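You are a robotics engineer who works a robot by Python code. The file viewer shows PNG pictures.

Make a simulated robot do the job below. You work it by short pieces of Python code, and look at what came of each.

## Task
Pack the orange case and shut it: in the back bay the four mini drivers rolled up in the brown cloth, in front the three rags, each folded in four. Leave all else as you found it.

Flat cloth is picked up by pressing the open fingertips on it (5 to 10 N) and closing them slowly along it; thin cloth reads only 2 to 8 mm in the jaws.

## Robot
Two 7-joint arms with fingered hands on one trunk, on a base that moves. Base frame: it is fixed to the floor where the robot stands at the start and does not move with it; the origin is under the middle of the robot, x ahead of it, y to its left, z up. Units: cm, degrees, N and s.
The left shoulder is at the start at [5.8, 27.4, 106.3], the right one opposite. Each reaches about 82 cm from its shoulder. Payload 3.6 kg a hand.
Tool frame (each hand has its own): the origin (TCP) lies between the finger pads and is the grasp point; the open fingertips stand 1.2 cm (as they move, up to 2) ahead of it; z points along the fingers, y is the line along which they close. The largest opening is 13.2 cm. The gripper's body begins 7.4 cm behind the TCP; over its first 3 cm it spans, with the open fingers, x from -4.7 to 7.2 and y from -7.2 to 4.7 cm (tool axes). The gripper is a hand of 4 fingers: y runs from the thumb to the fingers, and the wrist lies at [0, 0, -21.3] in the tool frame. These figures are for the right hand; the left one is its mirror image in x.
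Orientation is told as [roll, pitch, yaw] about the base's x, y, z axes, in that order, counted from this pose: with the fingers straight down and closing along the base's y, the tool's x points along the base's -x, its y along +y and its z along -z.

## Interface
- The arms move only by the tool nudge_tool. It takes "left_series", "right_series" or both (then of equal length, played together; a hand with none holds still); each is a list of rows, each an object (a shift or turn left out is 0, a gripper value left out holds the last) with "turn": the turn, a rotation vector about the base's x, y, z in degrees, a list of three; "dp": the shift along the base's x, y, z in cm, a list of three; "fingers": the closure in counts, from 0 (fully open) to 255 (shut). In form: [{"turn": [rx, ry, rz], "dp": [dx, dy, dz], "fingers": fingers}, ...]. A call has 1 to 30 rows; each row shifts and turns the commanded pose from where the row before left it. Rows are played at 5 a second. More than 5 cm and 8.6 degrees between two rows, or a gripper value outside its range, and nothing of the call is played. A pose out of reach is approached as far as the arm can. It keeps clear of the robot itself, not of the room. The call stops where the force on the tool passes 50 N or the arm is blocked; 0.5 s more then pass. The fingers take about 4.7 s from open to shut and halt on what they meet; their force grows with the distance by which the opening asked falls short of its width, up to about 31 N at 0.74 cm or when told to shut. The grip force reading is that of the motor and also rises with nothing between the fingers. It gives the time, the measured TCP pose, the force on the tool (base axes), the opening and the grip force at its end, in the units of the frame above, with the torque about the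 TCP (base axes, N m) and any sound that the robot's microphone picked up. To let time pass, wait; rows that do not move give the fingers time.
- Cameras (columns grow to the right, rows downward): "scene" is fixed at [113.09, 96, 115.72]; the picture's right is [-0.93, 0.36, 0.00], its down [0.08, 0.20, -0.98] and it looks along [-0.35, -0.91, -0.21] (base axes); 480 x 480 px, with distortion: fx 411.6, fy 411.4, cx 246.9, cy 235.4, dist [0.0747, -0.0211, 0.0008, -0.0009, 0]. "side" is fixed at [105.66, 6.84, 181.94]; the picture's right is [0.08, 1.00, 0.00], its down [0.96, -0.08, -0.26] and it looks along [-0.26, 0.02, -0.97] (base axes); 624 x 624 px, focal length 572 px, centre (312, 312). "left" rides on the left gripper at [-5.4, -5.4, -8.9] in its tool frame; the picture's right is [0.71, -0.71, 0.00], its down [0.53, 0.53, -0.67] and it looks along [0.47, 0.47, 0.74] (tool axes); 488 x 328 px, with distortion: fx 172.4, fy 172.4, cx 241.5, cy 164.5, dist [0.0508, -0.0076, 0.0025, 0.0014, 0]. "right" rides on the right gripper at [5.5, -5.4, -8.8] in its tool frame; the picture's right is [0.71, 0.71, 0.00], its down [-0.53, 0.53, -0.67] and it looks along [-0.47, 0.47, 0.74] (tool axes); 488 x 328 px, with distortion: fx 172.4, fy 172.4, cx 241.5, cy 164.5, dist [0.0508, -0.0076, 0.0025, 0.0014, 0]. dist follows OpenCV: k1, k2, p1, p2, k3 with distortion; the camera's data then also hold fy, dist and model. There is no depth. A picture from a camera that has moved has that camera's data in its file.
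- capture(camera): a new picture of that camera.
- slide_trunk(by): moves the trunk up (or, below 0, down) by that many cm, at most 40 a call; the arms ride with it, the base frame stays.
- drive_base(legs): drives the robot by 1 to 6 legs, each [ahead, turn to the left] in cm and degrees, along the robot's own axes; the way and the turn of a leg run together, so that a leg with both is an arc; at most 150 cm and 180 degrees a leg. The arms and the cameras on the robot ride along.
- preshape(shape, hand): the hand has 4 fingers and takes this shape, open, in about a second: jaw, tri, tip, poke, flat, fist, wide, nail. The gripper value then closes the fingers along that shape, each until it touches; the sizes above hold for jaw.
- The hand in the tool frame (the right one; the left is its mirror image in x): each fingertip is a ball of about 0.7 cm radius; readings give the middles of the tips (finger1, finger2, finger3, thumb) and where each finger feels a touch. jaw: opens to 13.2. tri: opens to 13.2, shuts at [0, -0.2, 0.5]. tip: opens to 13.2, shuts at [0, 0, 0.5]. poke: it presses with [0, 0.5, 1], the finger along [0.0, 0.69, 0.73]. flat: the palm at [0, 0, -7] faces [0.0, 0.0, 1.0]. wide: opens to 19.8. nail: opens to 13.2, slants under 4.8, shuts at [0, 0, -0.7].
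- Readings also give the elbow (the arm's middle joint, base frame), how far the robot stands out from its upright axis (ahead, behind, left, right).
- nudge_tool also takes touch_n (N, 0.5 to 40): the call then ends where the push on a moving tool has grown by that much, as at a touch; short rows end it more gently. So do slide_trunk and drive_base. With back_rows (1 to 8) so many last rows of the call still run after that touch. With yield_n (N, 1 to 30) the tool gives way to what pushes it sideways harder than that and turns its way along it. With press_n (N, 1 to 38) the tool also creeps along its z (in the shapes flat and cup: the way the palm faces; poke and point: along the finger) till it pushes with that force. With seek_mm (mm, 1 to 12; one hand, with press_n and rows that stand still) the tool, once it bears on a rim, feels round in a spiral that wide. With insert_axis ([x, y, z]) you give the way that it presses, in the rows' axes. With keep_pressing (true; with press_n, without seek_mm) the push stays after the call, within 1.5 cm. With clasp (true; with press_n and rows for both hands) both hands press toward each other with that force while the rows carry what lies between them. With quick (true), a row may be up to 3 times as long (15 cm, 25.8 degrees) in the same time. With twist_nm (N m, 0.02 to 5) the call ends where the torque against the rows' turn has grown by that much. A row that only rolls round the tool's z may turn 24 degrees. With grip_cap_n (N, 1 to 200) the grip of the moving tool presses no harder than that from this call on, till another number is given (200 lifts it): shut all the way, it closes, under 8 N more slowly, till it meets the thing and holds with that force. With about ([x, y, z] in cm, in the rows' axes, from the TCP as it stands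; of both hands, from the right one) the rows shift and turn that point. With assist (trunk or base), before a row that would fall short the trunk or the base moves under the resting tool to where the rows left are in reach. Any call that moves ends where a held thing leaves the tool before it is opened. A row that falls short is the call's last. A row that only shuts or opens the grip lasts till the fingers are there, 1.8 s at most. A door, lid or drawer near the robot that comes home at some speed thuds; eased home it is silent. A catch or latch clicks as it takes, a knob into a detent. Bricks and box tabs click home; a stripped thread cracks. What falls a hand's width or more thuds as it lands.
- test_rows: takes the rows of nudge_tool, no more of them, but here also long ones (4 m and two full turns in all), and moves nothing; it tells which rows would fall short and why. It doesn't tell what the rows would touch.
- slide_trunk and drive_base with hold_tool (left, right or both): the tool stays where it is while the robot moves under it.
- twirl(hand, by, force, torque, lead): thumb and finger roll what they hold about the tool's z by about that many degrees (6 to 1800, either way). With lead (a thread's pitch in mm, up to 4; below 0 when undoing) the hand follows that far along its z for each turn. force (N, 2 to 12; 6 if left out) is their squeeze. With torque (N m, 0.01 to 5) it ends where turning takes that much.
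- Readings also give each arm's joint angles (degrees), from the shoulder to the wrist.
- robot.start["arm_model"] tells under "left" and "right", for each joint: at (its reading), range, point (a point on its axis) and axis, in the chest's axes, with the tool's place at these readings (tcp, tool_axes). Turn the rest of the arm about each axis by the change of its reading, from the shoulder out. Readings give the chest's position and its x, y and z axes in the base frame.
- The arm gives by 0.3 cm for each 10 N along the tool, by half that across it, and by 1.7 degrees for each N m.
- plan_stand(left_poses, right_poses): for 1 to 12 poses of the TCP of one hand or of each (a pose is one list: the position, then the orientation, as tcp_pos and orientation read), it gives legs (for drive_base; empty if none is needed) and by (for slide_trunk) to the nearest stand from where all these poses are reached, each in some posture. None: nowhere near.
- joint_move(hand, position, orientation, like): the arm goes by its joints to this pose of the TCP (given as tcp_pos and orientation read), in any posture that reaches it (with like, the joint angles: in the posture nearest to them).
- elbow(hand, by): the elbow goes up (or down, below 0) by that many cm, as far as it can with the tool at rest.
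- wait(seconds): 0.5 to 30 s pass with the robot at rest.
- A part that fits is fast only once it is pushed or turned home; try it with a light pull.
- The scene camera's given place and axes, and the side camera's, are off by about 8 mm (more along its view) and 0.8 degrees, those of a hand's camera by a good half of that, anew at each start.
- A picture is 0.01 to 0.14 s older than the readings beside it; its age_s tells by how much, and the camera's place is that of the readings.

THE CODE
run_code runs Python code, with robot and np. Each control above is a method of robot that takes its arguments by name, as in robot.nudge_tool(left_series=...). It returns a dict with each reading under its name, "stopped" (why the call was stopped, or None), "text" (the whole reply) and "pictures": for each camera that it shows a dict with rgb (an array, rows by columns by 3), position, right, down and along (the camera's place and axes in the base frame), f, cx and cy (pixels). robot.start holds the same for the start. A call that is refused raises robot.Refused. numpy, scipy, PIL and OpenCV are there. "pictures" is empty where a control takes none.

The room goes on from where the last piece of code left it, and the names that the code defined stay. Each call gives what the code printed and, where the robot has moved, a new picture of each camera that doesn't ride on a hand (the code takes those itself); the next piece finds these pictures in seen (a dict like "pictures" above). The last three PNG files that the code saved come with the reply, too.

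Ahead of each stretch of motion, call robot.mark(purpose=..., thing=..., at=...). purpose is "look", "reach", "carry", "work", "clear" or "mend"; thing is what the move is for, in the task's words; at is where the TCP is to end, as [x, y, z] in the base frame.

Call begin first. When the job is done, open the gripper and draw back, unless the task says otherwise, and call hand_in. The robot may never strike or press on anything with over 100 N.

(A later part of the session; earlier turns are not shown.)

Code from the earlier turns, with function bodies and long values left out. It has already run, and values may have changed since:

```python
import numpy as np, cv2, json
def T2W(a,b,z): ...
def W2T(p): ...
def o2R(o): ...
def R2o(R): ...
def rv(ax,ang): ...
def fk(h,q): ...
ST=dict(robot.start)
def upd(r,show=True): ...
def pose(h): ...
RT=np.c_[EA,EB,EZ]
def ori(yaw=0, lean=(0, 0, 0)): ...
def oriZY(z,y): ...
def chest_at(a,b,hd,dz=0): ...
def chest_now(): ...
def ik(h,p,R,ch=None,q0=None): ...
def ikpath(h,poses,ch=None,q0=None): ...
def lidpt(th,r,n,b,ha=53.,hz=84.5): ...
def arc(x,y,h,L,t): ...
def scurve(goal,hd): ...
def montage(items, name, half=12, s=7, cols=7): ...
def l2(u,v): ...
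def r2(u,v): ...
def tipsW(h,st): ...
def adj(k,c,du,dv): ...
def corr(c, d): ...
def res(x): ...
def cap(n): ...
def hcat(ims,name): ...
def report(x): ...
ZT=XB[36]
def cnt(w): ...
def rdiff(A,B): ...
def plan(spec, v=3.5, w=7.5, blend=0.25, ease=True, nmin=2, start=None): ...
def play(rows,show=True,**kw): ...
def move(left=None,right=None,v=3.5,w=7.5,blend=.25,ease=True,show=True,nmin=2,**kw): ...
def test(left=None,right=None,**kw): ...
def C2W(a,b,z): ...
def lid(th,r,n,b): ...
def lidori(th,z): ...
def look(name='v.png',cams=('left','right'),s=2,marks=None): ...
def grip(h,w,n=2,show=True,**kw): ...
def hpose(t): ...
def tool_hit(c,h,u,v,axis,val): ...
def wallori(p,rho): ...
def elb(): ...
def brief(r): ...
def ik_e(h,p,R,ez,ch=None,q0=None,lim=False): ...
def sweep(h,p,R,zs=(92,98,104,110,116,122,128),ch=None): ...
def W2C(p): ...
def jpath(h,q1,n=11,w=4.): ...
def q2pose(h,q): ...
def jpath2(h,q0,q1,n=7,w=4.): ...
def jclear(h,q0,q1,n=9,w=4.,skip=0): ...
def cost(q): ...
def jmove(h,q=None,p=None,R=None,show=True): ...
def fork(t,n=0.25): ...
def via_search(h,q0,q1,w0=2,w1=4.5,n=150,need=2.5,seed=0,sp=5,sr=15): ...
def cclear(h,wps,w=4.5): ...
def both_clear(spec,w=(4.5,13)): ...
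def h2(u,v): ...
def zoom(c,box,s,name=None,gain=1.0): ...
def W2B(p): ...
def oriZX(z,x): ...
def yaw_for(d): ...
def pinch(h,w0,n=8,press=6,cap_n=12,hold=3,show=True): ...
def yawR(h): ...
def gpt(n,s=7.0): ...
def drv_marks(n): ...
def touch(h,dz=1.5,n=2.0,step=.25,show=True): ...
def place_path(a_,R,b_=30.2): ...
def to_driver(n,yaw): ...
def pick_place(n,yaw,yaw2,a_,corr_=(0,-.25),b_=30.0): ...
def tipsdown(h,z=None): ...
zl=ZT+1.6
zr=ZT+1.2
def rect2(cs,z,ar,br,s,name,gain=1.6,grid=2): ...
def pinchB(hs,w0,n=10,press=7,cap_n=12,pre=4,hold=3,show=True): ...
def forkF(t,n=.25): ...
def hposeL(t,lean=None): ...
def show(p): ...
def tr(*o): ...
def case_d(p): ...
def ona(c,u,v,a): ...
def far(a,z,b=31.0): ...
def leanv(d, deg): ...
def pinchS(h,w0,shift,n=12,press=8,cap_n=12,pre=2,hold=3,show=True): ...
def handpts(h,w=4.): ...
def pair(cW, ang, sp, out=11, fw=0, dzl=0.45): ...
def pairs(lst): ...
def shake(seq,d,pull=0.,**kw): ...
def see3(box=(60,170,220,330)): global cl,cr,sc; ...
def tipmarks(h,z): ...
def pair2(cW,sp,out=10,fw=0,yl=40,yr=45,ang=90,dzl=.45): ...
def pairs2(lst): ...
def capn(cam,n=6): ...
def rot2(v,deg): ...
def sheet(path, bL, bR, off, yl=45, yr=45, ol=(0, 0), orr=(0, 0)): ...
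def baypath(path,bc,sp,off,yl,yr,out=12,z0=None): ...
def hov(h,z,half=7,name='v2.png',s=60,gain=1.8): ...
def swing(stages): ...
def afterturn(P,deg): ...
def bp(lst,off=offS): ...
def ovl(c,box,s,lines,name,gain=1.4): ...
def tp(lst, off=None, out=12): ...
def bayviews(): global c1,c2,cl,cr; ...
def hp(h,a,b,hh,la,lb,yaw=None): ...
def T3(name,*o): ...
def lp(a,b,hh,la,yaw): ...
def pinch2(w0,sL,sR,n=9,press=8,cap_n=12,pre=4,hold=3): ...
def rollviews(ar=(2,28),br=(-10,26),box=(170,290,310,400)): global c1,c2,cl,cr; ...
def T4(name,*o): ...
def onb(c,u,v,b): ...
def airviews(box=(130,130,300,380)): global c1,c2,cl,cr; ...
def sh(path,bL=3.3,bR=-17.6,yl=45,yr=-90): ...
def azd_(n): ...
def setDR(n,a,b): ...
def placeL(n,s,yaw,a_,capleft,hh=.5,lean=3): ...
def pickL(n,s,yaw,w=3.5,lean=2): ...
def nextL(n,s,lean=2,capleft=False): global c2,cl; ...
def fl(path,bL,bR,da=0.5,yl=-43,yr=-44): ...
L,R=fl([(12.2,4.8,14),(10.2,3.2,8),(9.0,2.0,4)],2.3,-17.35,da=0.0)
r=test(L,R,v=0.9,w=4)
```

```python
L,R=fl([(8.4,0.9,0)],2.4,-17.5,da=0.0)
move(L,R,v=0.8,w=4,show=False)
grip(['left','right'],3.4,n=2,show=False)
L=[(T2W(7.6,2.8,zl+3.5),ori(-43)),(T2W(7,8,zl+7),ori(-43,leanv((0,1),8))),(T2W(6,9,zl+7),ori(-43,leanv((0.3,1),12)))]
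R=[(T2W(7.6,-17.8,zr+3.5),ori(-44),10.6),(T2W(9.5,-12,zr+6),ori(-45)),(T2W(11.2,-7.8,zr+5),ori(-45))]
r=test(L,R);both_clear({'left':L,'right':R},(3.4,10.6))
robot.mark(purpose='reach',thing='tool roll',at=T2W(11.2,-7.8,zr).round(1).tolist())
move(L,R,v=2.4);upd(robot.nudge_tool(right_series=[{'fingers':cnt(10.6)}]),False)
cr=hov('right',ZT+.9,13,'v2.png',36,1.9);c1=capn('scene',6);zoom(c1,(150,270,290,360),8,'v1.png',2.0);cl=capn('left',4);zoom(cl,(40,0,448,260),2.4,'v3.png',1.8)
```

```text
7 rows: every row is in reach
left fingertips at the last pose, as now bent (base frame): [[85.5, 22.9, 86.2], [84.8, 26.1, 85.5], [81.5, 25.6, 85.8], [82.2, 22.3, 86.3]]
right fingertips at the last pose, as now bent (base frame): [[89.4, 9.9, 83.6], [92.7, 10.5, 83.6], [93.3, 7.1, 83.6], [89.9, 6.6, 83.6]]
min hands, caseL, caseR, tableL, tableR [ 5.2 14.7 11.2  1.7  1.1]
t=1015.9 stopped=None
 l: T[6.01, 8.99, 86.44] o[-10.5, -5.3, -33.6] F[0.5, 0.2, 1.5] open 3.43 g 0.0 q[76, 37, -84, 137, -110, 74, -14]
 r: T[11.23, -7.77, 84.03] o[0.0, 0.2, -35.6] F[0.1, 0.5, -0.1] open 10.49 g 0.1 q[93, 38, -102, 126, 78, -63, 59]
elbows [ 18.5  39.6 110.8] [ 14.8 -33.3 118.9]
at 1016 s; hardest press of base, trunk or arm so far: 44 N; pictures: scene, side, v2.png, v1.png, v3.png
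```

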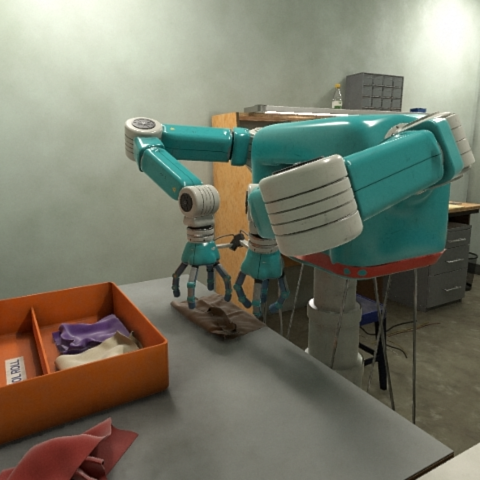

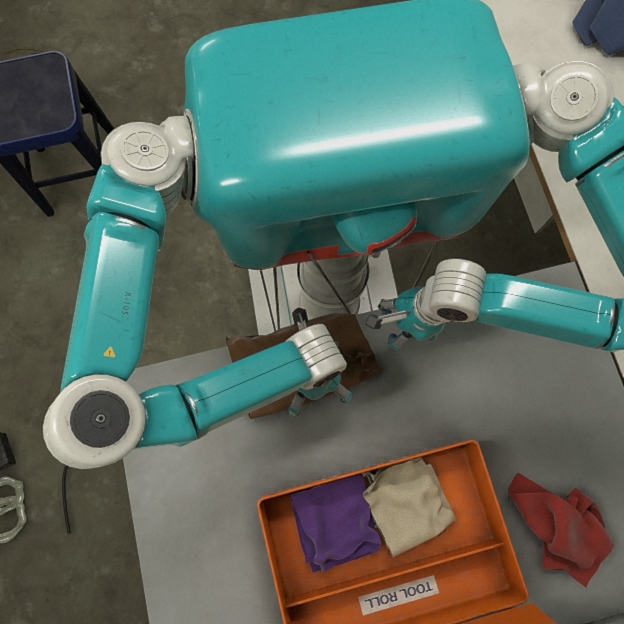

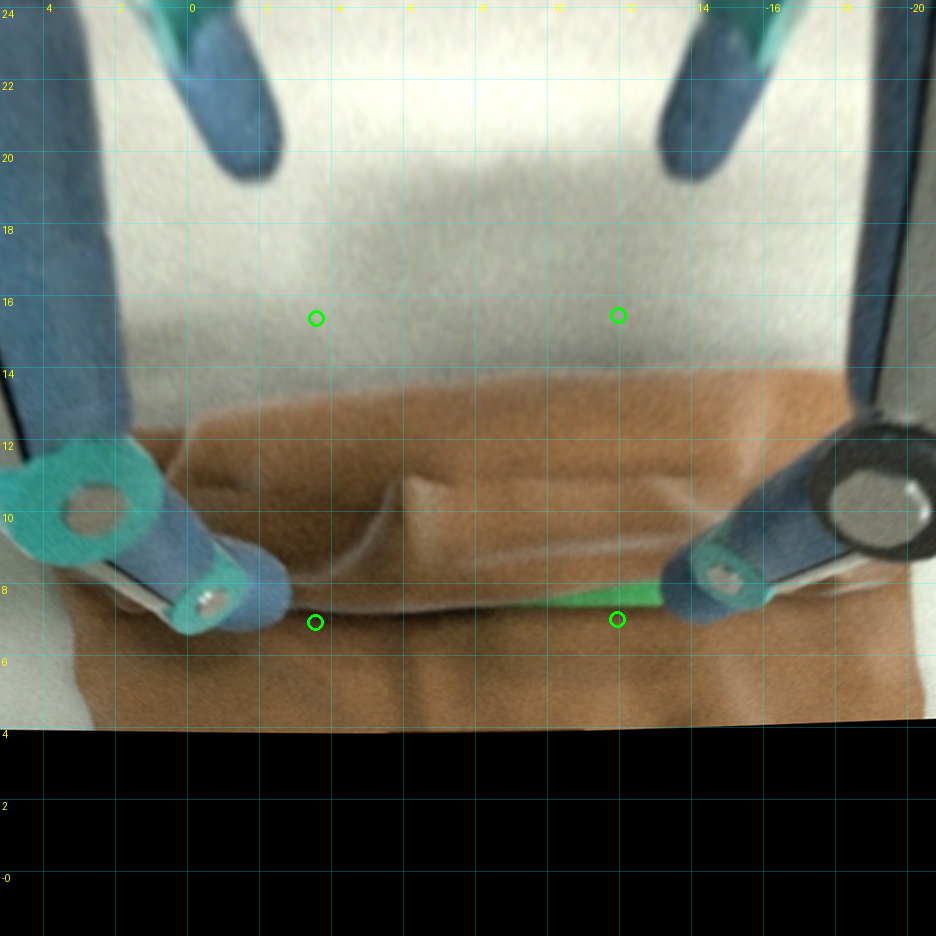

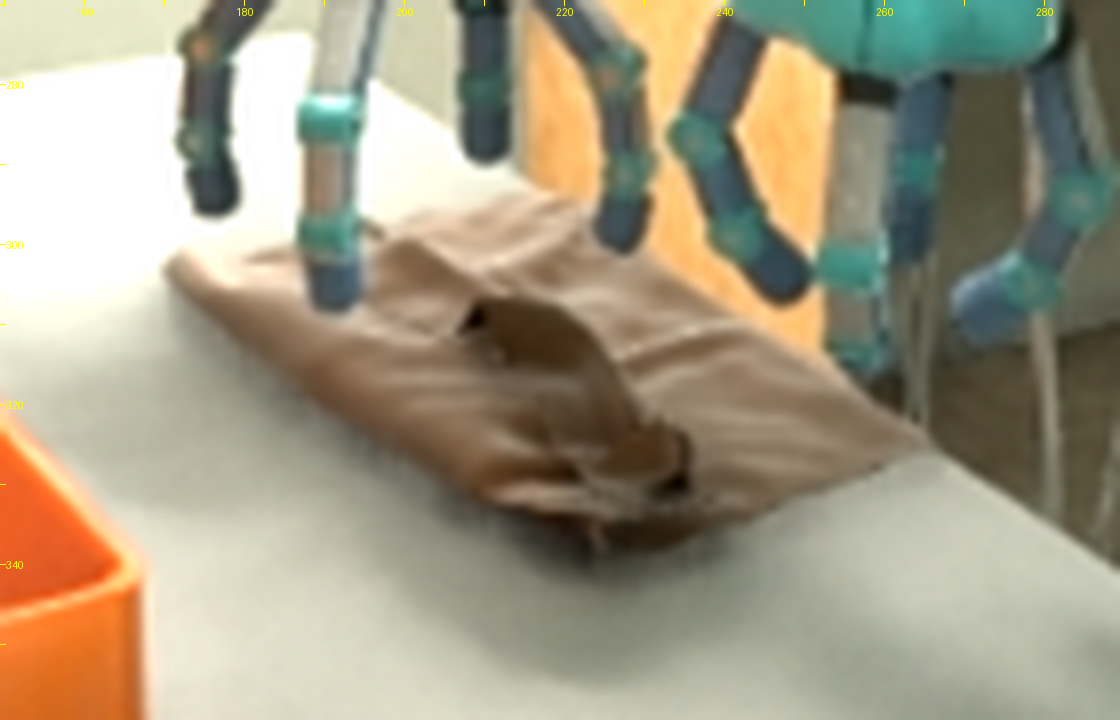

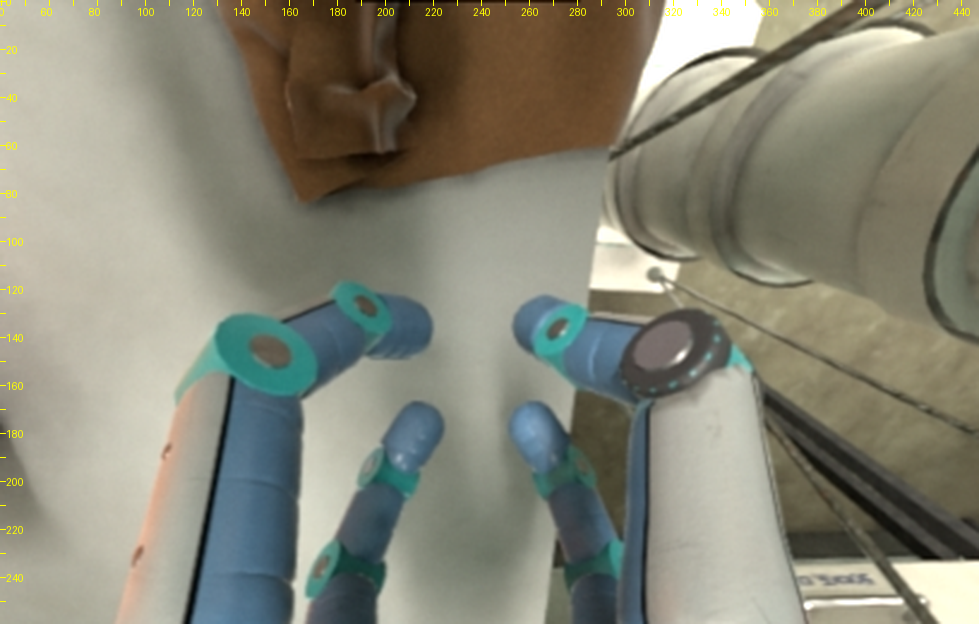

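```python
move(None,[(T2W(10.4,-7.8,zr+3.6),None),(T2W(10.4,-7.8,zr+.5),None)],v=1.6,show=False)
touch('right',1.0,n=3)
d=RT@np.array([1,0,0.]);prof=[0,.3,.5]+[.8]*12+[.5,.3]
rows=[{'dp':[0,0,-.25]}]+[{'dp':(d*s).tolist()} for s in prof]
rows[2]['fingers']=cnt(9.7);rows[4]['fingers']=cnt(8.9)
print(sum(prof));both_clear({'right':[(T2W(10.4+sum(prof),-7.8,zr),None)]},(3.4,8.9))
robot.mark(purpose='work',thing='tool roll: slide it back so the tail lies on the table',at=T2W(10.4+sum(prof),-7.8,zr).round(1).tolist())
upd(robot.nudge_tool(right_series=rows,grip_cap_n=4))
rollviews((-4,28),(-24,12),(130,260,300,380))
```

```text
t=1018.9 stopped=stopped in row 4 (right hand): the force on the tool changed by as much as was asked; the commanded pose now lies on the row's line, as far along as the tool got
 l: T[6.01, 8.98, 86.43] o[-10.5, -5.3, -33.6] F[0.5, 0.4, 1.5] open 3.43 g 0.0 q[76, 37, -84, 137, -110, 74, -14]
 r: T[10.42, -7.84, 79.0] o[0.1, 0.2, -35.5] F[0.1, 0.7, 1.1] open 10.58 g 0.1 q[86, 34, -106, 123, 70, -62, 62]
  stopped in row 4 (right hand): the force on the tool changed by as much as was asked; the commanded pose now lies on the row's line, as far along as the tool got
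elbows [ 18.5  39.6 110.8] [ 15.1 -32.6 114.8]
11.200000000000001
min hands, caseL, caseR, tableL, tableR [ 4.3 17.4  1.3  6.9 -0.1]
t=1022.8 stopped=None
 l: T[5.98, 8.99, 86.44] o[-10.5, -5.3, -33.6] F[0.3, 0.3, 1.5] open 3.43 g 0.1 q[76, 37, -84, 137, -110, 74, -14]
 r: T[21.48, -7.72, 78.98] o[0.1, 0.2, -35.5] F[-1.8, 0.2, 5.3] open 8.19 g 0.1 q[87, 34, -103, 101, 84, -60, 37]
  right_touch: [[4.37, 0.38, 0.45], [-0.12, 4.56, 1.24], [-4.92, -0.05, 1.3], [-0.33, -4.41, 0.51]]
elbows [ 18.5  39.6 110.8] [ 15.3 -32.  115.1]
at 1023 s; hardest press of base, trunk or arm so far: 44 N; pictures: scene, side, v1.png, v2.png, v3.png
```

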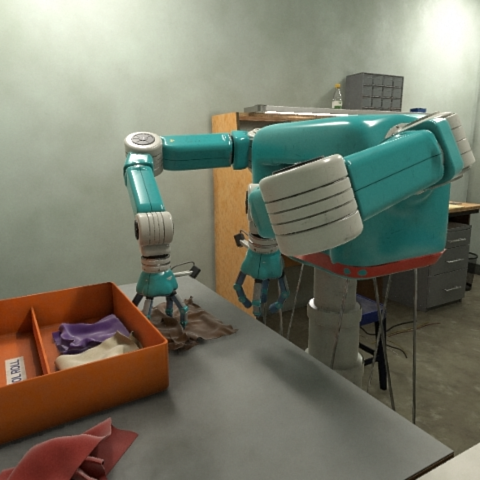

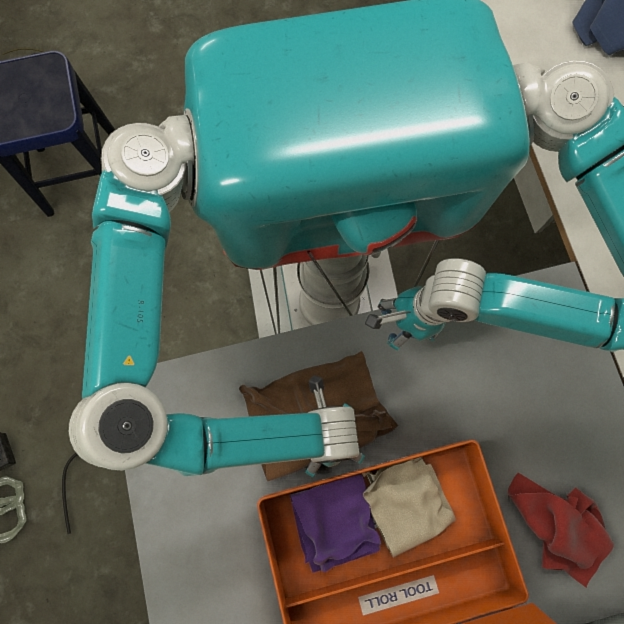

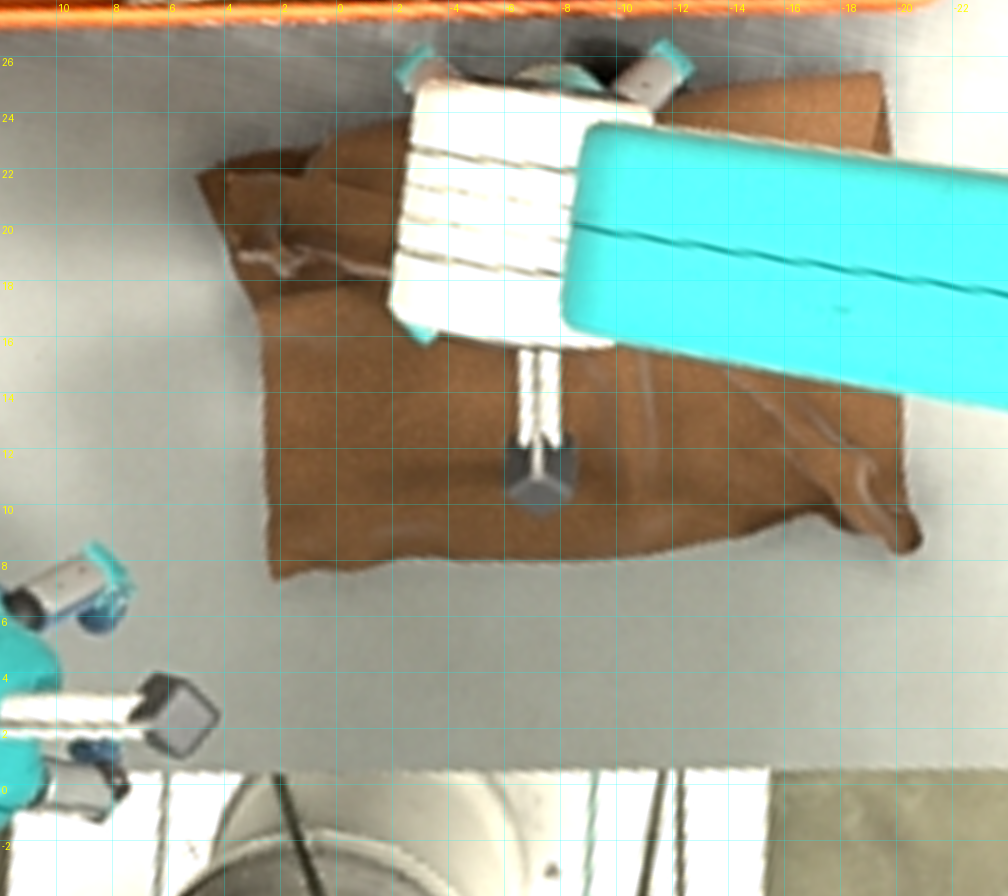

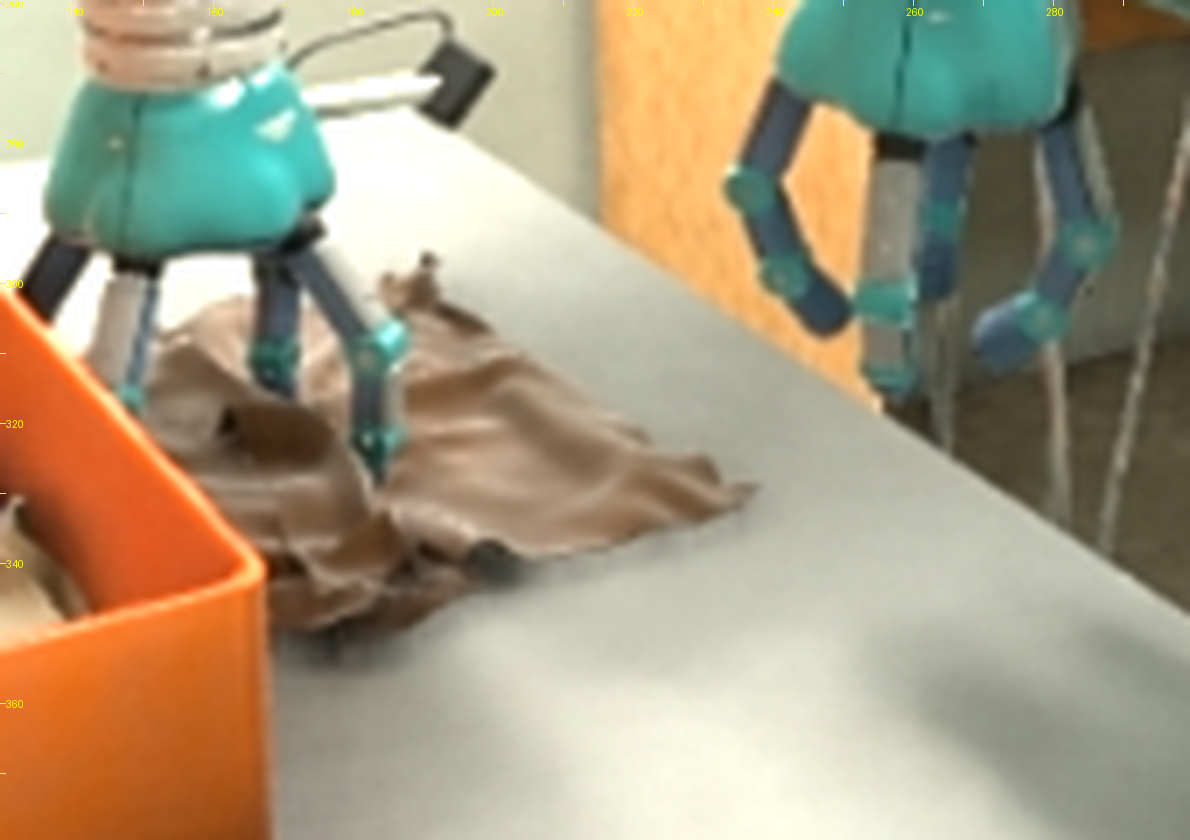

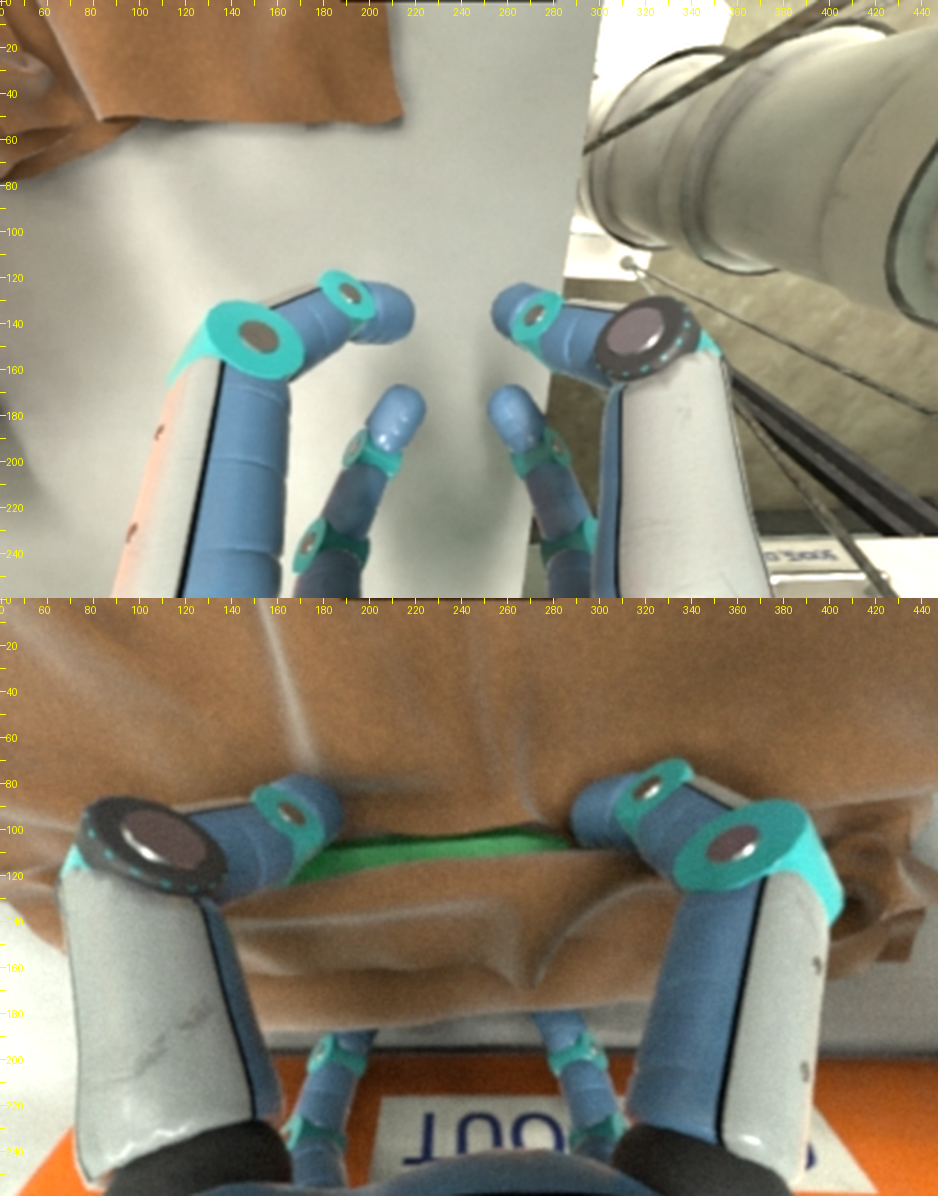

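```python
grip('right',9.8,n=1,show=False)
R=[(T2W(21.3,-7.8,zr+4.5),None),(T2W(16,-14,zr+6),ori(-45),4.0),(T2W(10.8,-18.3,zr+4.2),ori(-45))]
L=[(None,None,4.0),(T2W(8,5,zl+6),ori(-44,leanv((0,1),6))),(T2W(9.8,0.2,zl+3.6),ori(-44))]
r=test(L,R);both_clear({'left':L,'right':R},(4,8))
if 'every row' in r['text']:
    robot.mark(purpose='reach',thing='brown cloth: tail corners',at=T2W(9.8,.2,zl).round(1).tolist())
    move(L,R,v=2.6)
    cl=hov('left',ZT+.6+.2,6,'v1.png',70,1.8);cr=hov('right',ZT+.5,6,'v2.png',70,1.8);c2=capn('side',6);rect2([c2],ZT+.9,(2,28),(-24,10),28,'v3.png',1.9)
```

```text
8 rows: every row is in reach
left fingertips at the last pose, as now bent (base frame): [[90.6, 14.9, 82.6], [90.0, 18.1, 82.6], [86.7, 17.6, 82.6], [87.3, 14.3, 82.5]]
right fingertips at the last pose, as now bent (base frame): [[87.9, 1.6, 82.6], [95.9, 2.7, 82.6], [97.1, -5.2, 82.6], [89.3, -6.4, 82.6]]
min hands, caseL, caseR, tableL, tableR [ 3.6 13.6  1.5  4.   0.7]
t=1027.5 stopped=None
 l: T[9.83, 0.19, 83.06] o[0.3, 0.1, -34.8] F[0.8, 0.6, 1.7] open 3.98 g 0.1 q[82, 15, -87, 109, -104, 80, -19]
 r: T[10.84, -18.32, 83.06] o[-0.1, 0.0, -36.1] F[0.2, 0.4, -0.1] open 3.93 g 0.1 q[88, 58, -108, 134, 72, -61, 49]
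elbows [ 19.   26.9 110.1] [  9.5 -43.1 119.4]
at 1027 s; hardest press of base, trunk or arm so far: 44 N; pictures: scene, side, v1.png, v2.png, v3.png
```

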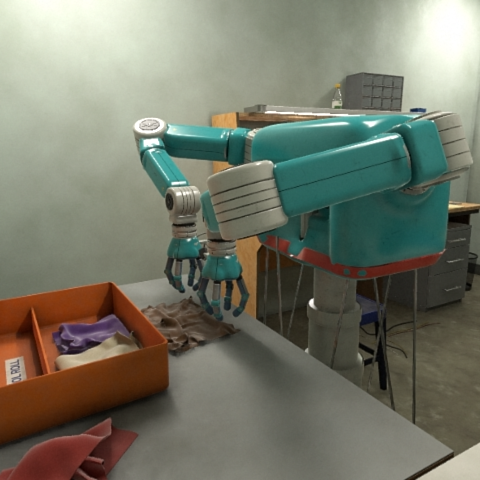

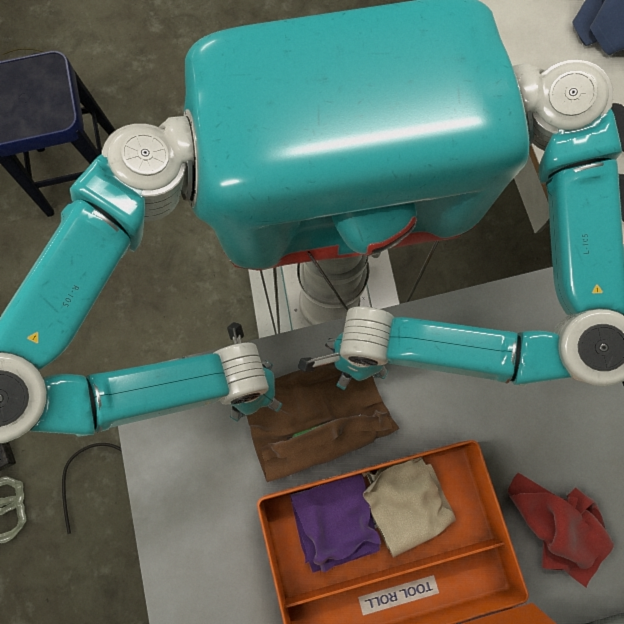

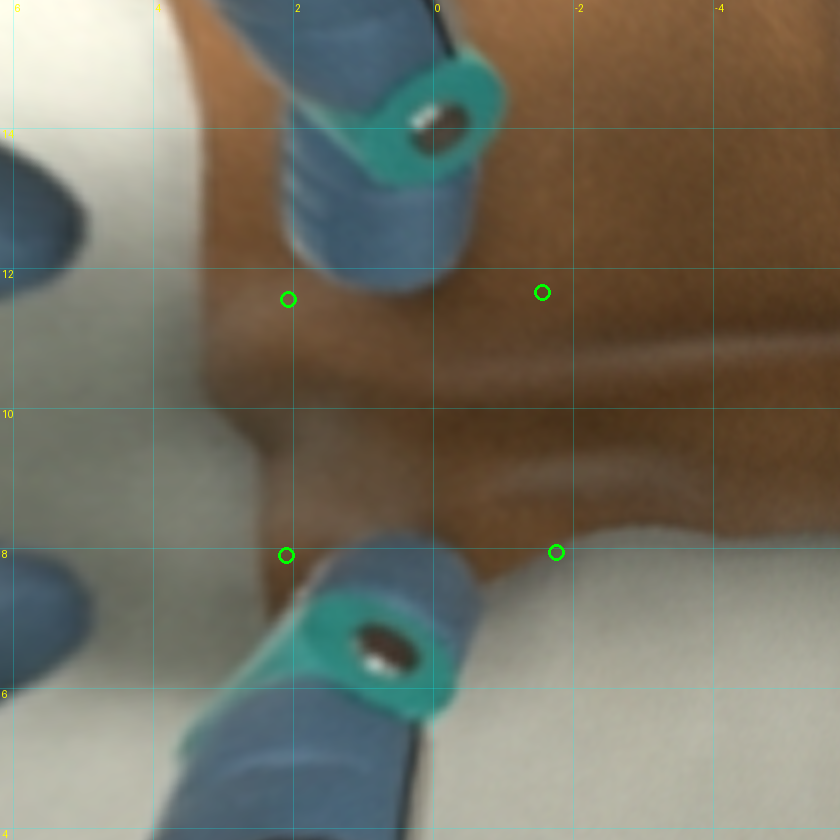

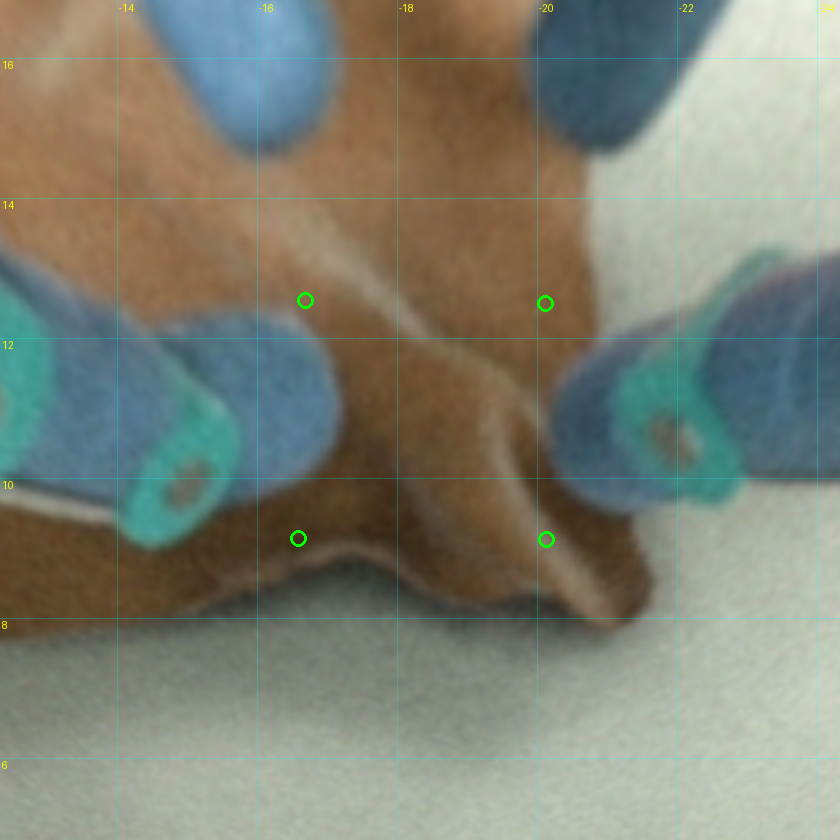

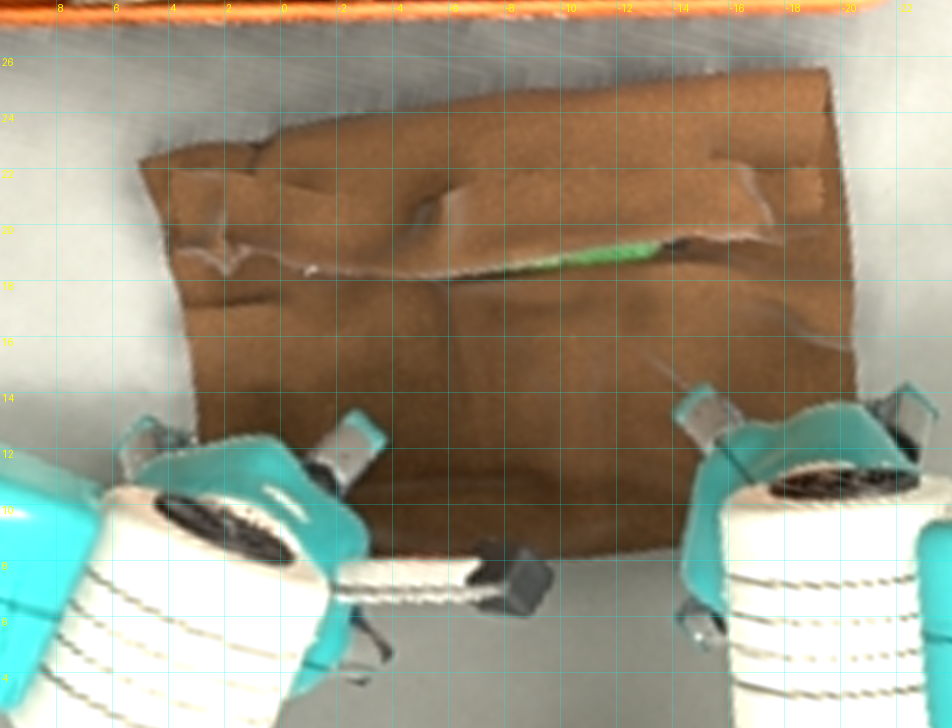

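```python
Ry=ori(-40)
L=[(T2W(9,5,zl+5),ori(-44,leanv((0,1),5))),(T2W(8.5,9,zl+5),ori(-44,leanv((0,1),8))),(None,None)]
R=[(T2W(14,-13,zr+6),ori(-43),13.0),(T2W(17.9,-8,zr+5),Ry),(T2W(17.9,-8,zr+3.4),Ry)]
r=test(L,R);both_clear({'left':L,'right':R},(4,13))
if 'every row' in r['text']:
    robot.mark(purpose='work',thing='brown cloth: smooth the flap over the mini drivers',at=T2W(11,-8,zr+.8).round(1).tolist())
    move(L,R,v=2.2);upd(robot.nudge_tool(right_series=[{'fingers':cnt(13.0)}]),False)
    print([(W2T(p)-[0,0,ZT]).round(1) for p in tipsW('right',ST)])
    cr=hov('right',ZT+2.1,12,'v2.png',40,1.9);c1=capn('scene',8);zoom(c1,(130,280,250,360),9,'v1.png',2.0);cl=capn('left',4);zoom(cl,(0,0,300,160),3.6,'v3.png',1.8)
```

```text
7 rows: every row is in reach
left fingertips at the last pose, as now bent (base frame): [[88.1, 23.2, 84.3], [87.4, 26.8, 83.7], [83.7, 26.2, 83.7], [84.4, 22.5, 84.2]]
right fingertips at the last pose, as now bent (base frame): [[95.9, 10.7, 82.1], [99.2, 11.5, 82.1], [100.0, 8.2, 82.1], [96.6, 7.2, 82.0]]
min hands, caseL, caseR, tableL, tableR [ 3.7 13.7  3.4  4.1  3.4]
t=1029.7 stopped=None
 l: T[8.45, 9.03, 84.52] o[-6.0, -5.5, -34.6] F[0.7, 0.6, 1.6] open 3.98 g 0.2 q[77, 36, -87, 132, -112, 75, -17]
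 r: T[18.0, -7.99, 82.43] o[-0.1, 0.3, -30.9] F[0.0, 0.4, -0.3] open 12.9 g 0.0 q[90, 37, -102, 112, 84, -62, 39]
elbows [ 18.6  38.6 110.7] [ 14.9 -33.3 117.7]
[array([12.6, -3.5,  4.2]), array([22.6, -2.6,  4.1]), array([ 23.4, -12.6,   4. ]), array([ 13.3, -13.5,   4. ])]
at 1030 s; hardest press of base, trunk or arm so far: 44 N; pictures: scene, side, v2.png, v1.png, v3.png
```

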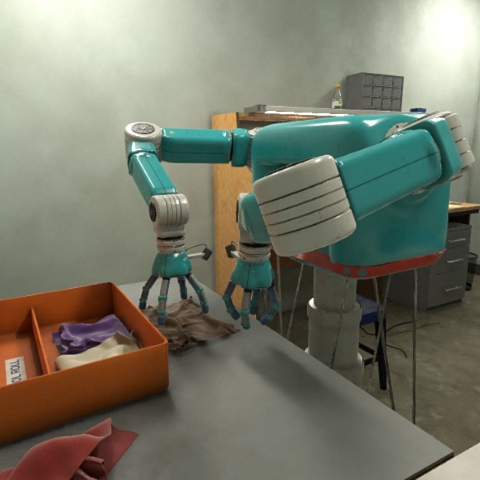

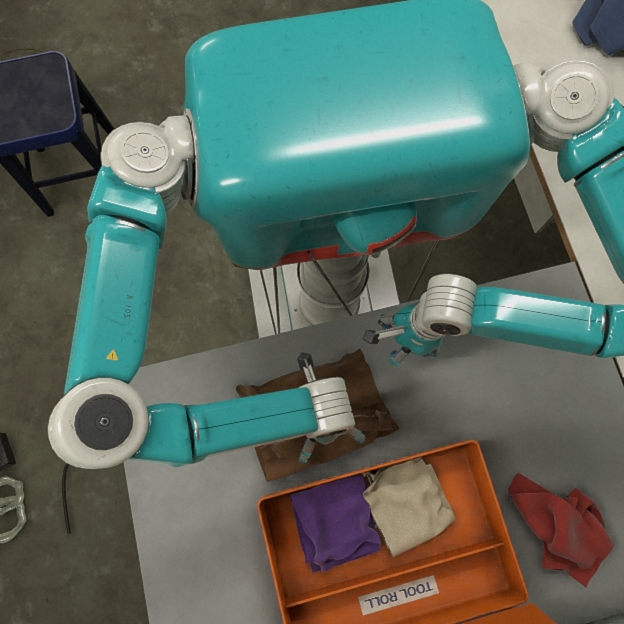

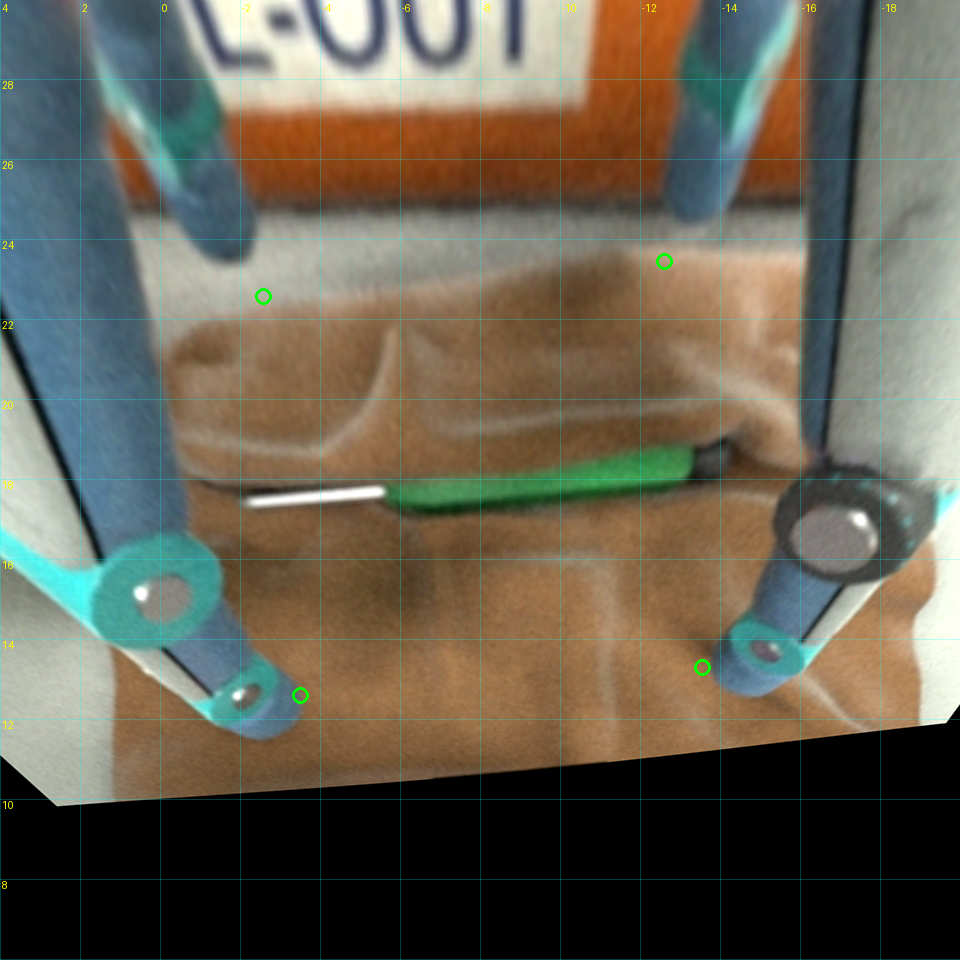

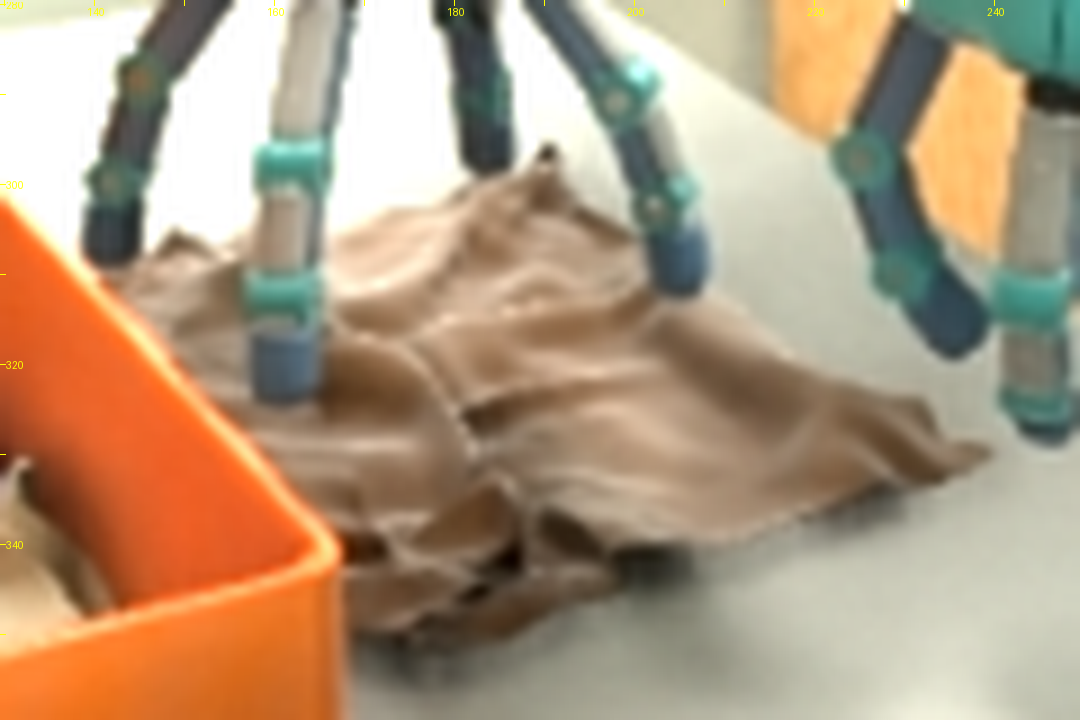

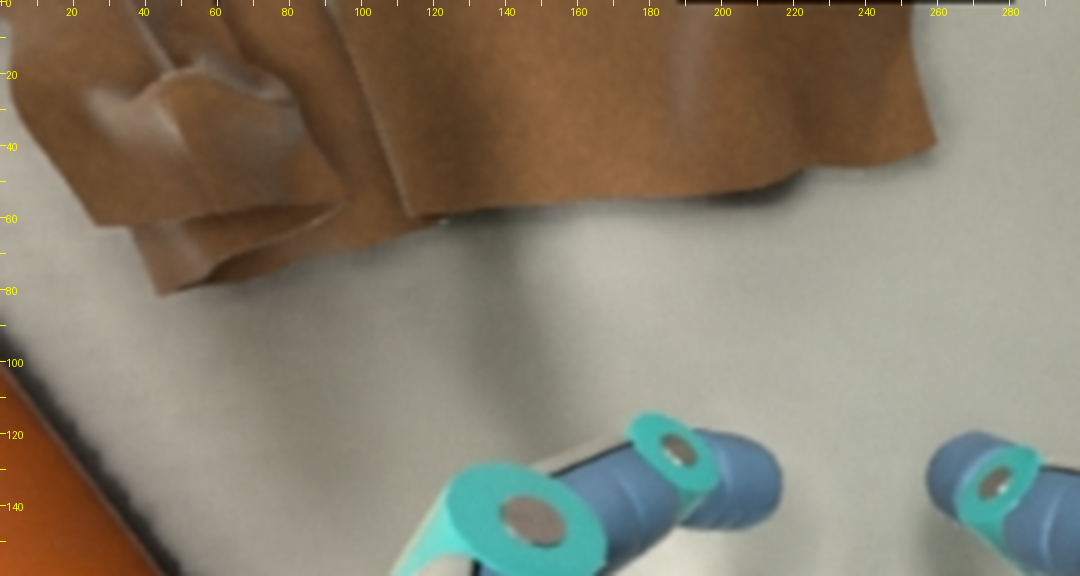

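```python
rollviews((0,32),(-28,12),(150,250,470,480))
```

```text
at 1030 s; hardest press of base, trunk or arm so far: 44 N; pictures: v1.png, v3.png
```

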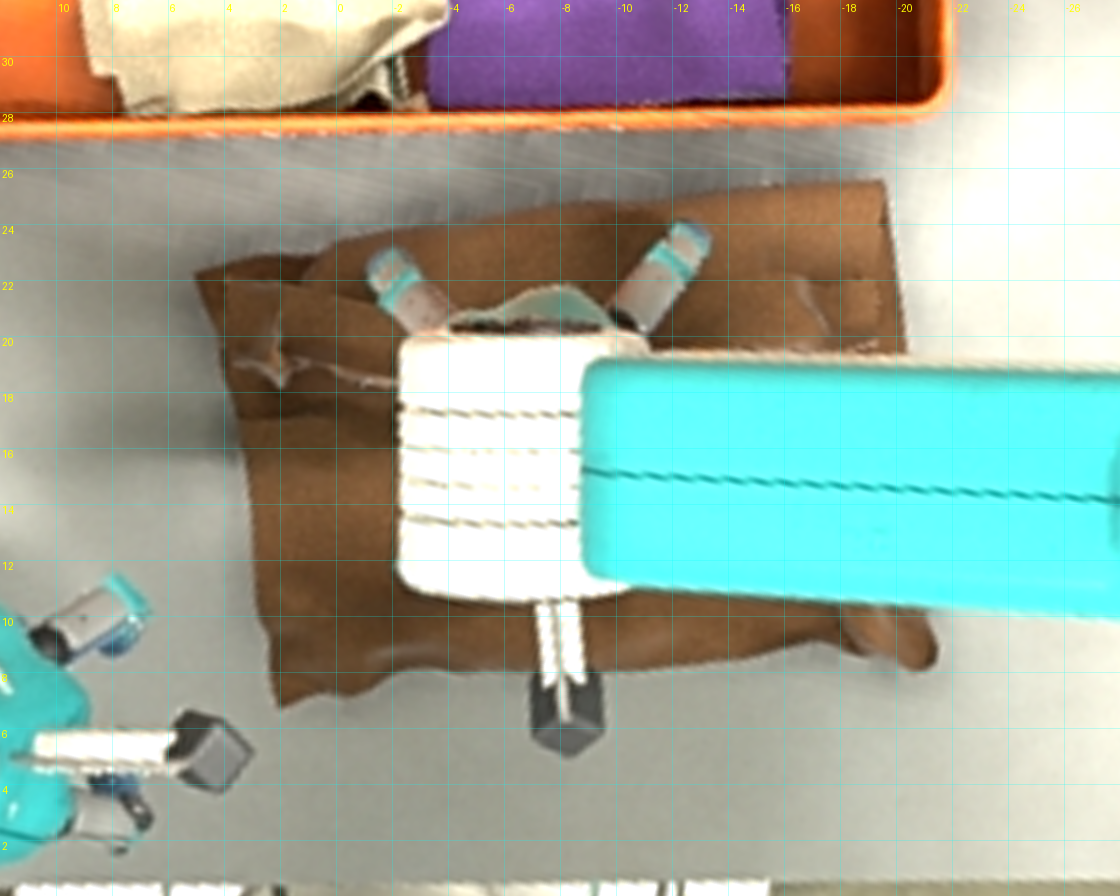

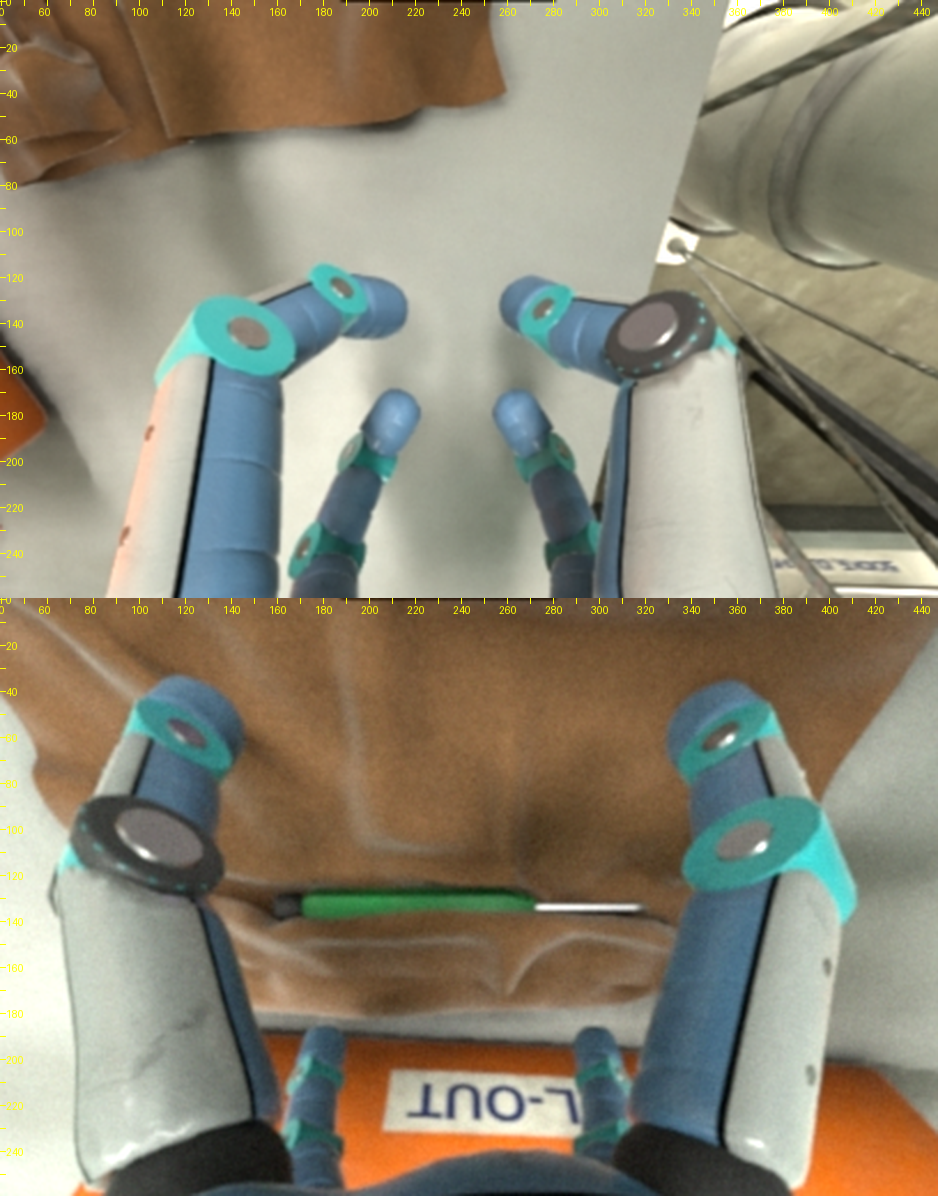

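View /tmp/v2.png

```text
The path /tmp/v2.png does not exist. Please provide a valid path.
```

```python
import os;print(os.getcwd())
zoom(c1,(150,270,330,400),6,'v2.png',1.9)
print([ (W2T(q)-[0,0,ZT]).round(1) for q in tipsW('right',ST)])
print(ST['text'])
zoom(cr,(120,80,370,230),4.5,'v3.png',1.7)
```

```text
/workdir/runs/start0
[array([12.6, -3.5,  4.2]), array([22.6, -2.6,  4.1]), array([ 23.4, -12.6,   4. ]), array([ 13.3, -13.5,   4. ])]
time: 1030.0
left_tcp_pos: [85.93, 24.75, 84.53]
left_orientation: [-6.0, -5.5, -34.6]
left_force: [0.7, 0.6, 1.6]
left_mean force: [0.7, 0.6, 1.63]
left_wrist_torque: [-0.05, 0.11, 0.0]
left_opening: 3.98
left_grasp_force: 0.1
left_shape: jaw
left_fingertips: [[-2.52, 0.0, 0.47], [0.06, 2.54, 0.47], [2.72, 0.03, 0.5], [0.01, -2.73, 0.64]]
left_joint angles: [76.7, 35.5, -87.3, 131.9, -112.2, 74.7, -16.6]
left_elbow: [91.28, 55.59, 110.69]
right_tcp_pos: [98.02, 9.45, 82.43]
right_orientation: [-0.1, 0.3, -30.9]
right_force: [0.0, 0.5, -0.3]
right_mean force: [0.03, 0.44, -0.29]
right_wrist_torque: [-0.08, 0.0, 0.01]
right_opening: 12.9
right_grasp_force: 0.1
right_shape: jaw
right_fingertips: [[7.01, -0.03, 0.43], [-0.03, 7.1, 0.42], [-7.15, -0.01, 0.54], [0.01, -7.26, 0.58]]
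right_joint angles: [90.5, 37.4, -101.7, 112.0, 83.7, -61.9, 39.5]
right_elbow: [99.0, -16.0, 117.7]
right joints allow a turn about the tool's z of: [130.0, -210.0]
trunk travel left (down, up): [-42.2, 25.4]
robot x, y, heading: [60.49, 15.86, 5.2]
stands out: [43.0, 26.0, 44.0, 42.0]
chest position: [61.46, 16.04, 114.53]
chest axes: [[0.995, 0.0952, -0.0303], [-0.0952, 0.9955, 0.0], [0.0302, 0.0029, 0.9995]]
hardest press of base, trunk or arm so far: 44 N
stops so far: 1
at 1030 s; hardest press of base, trunk or arm so far: 44 N; pictures: v2.png, v3.png
```

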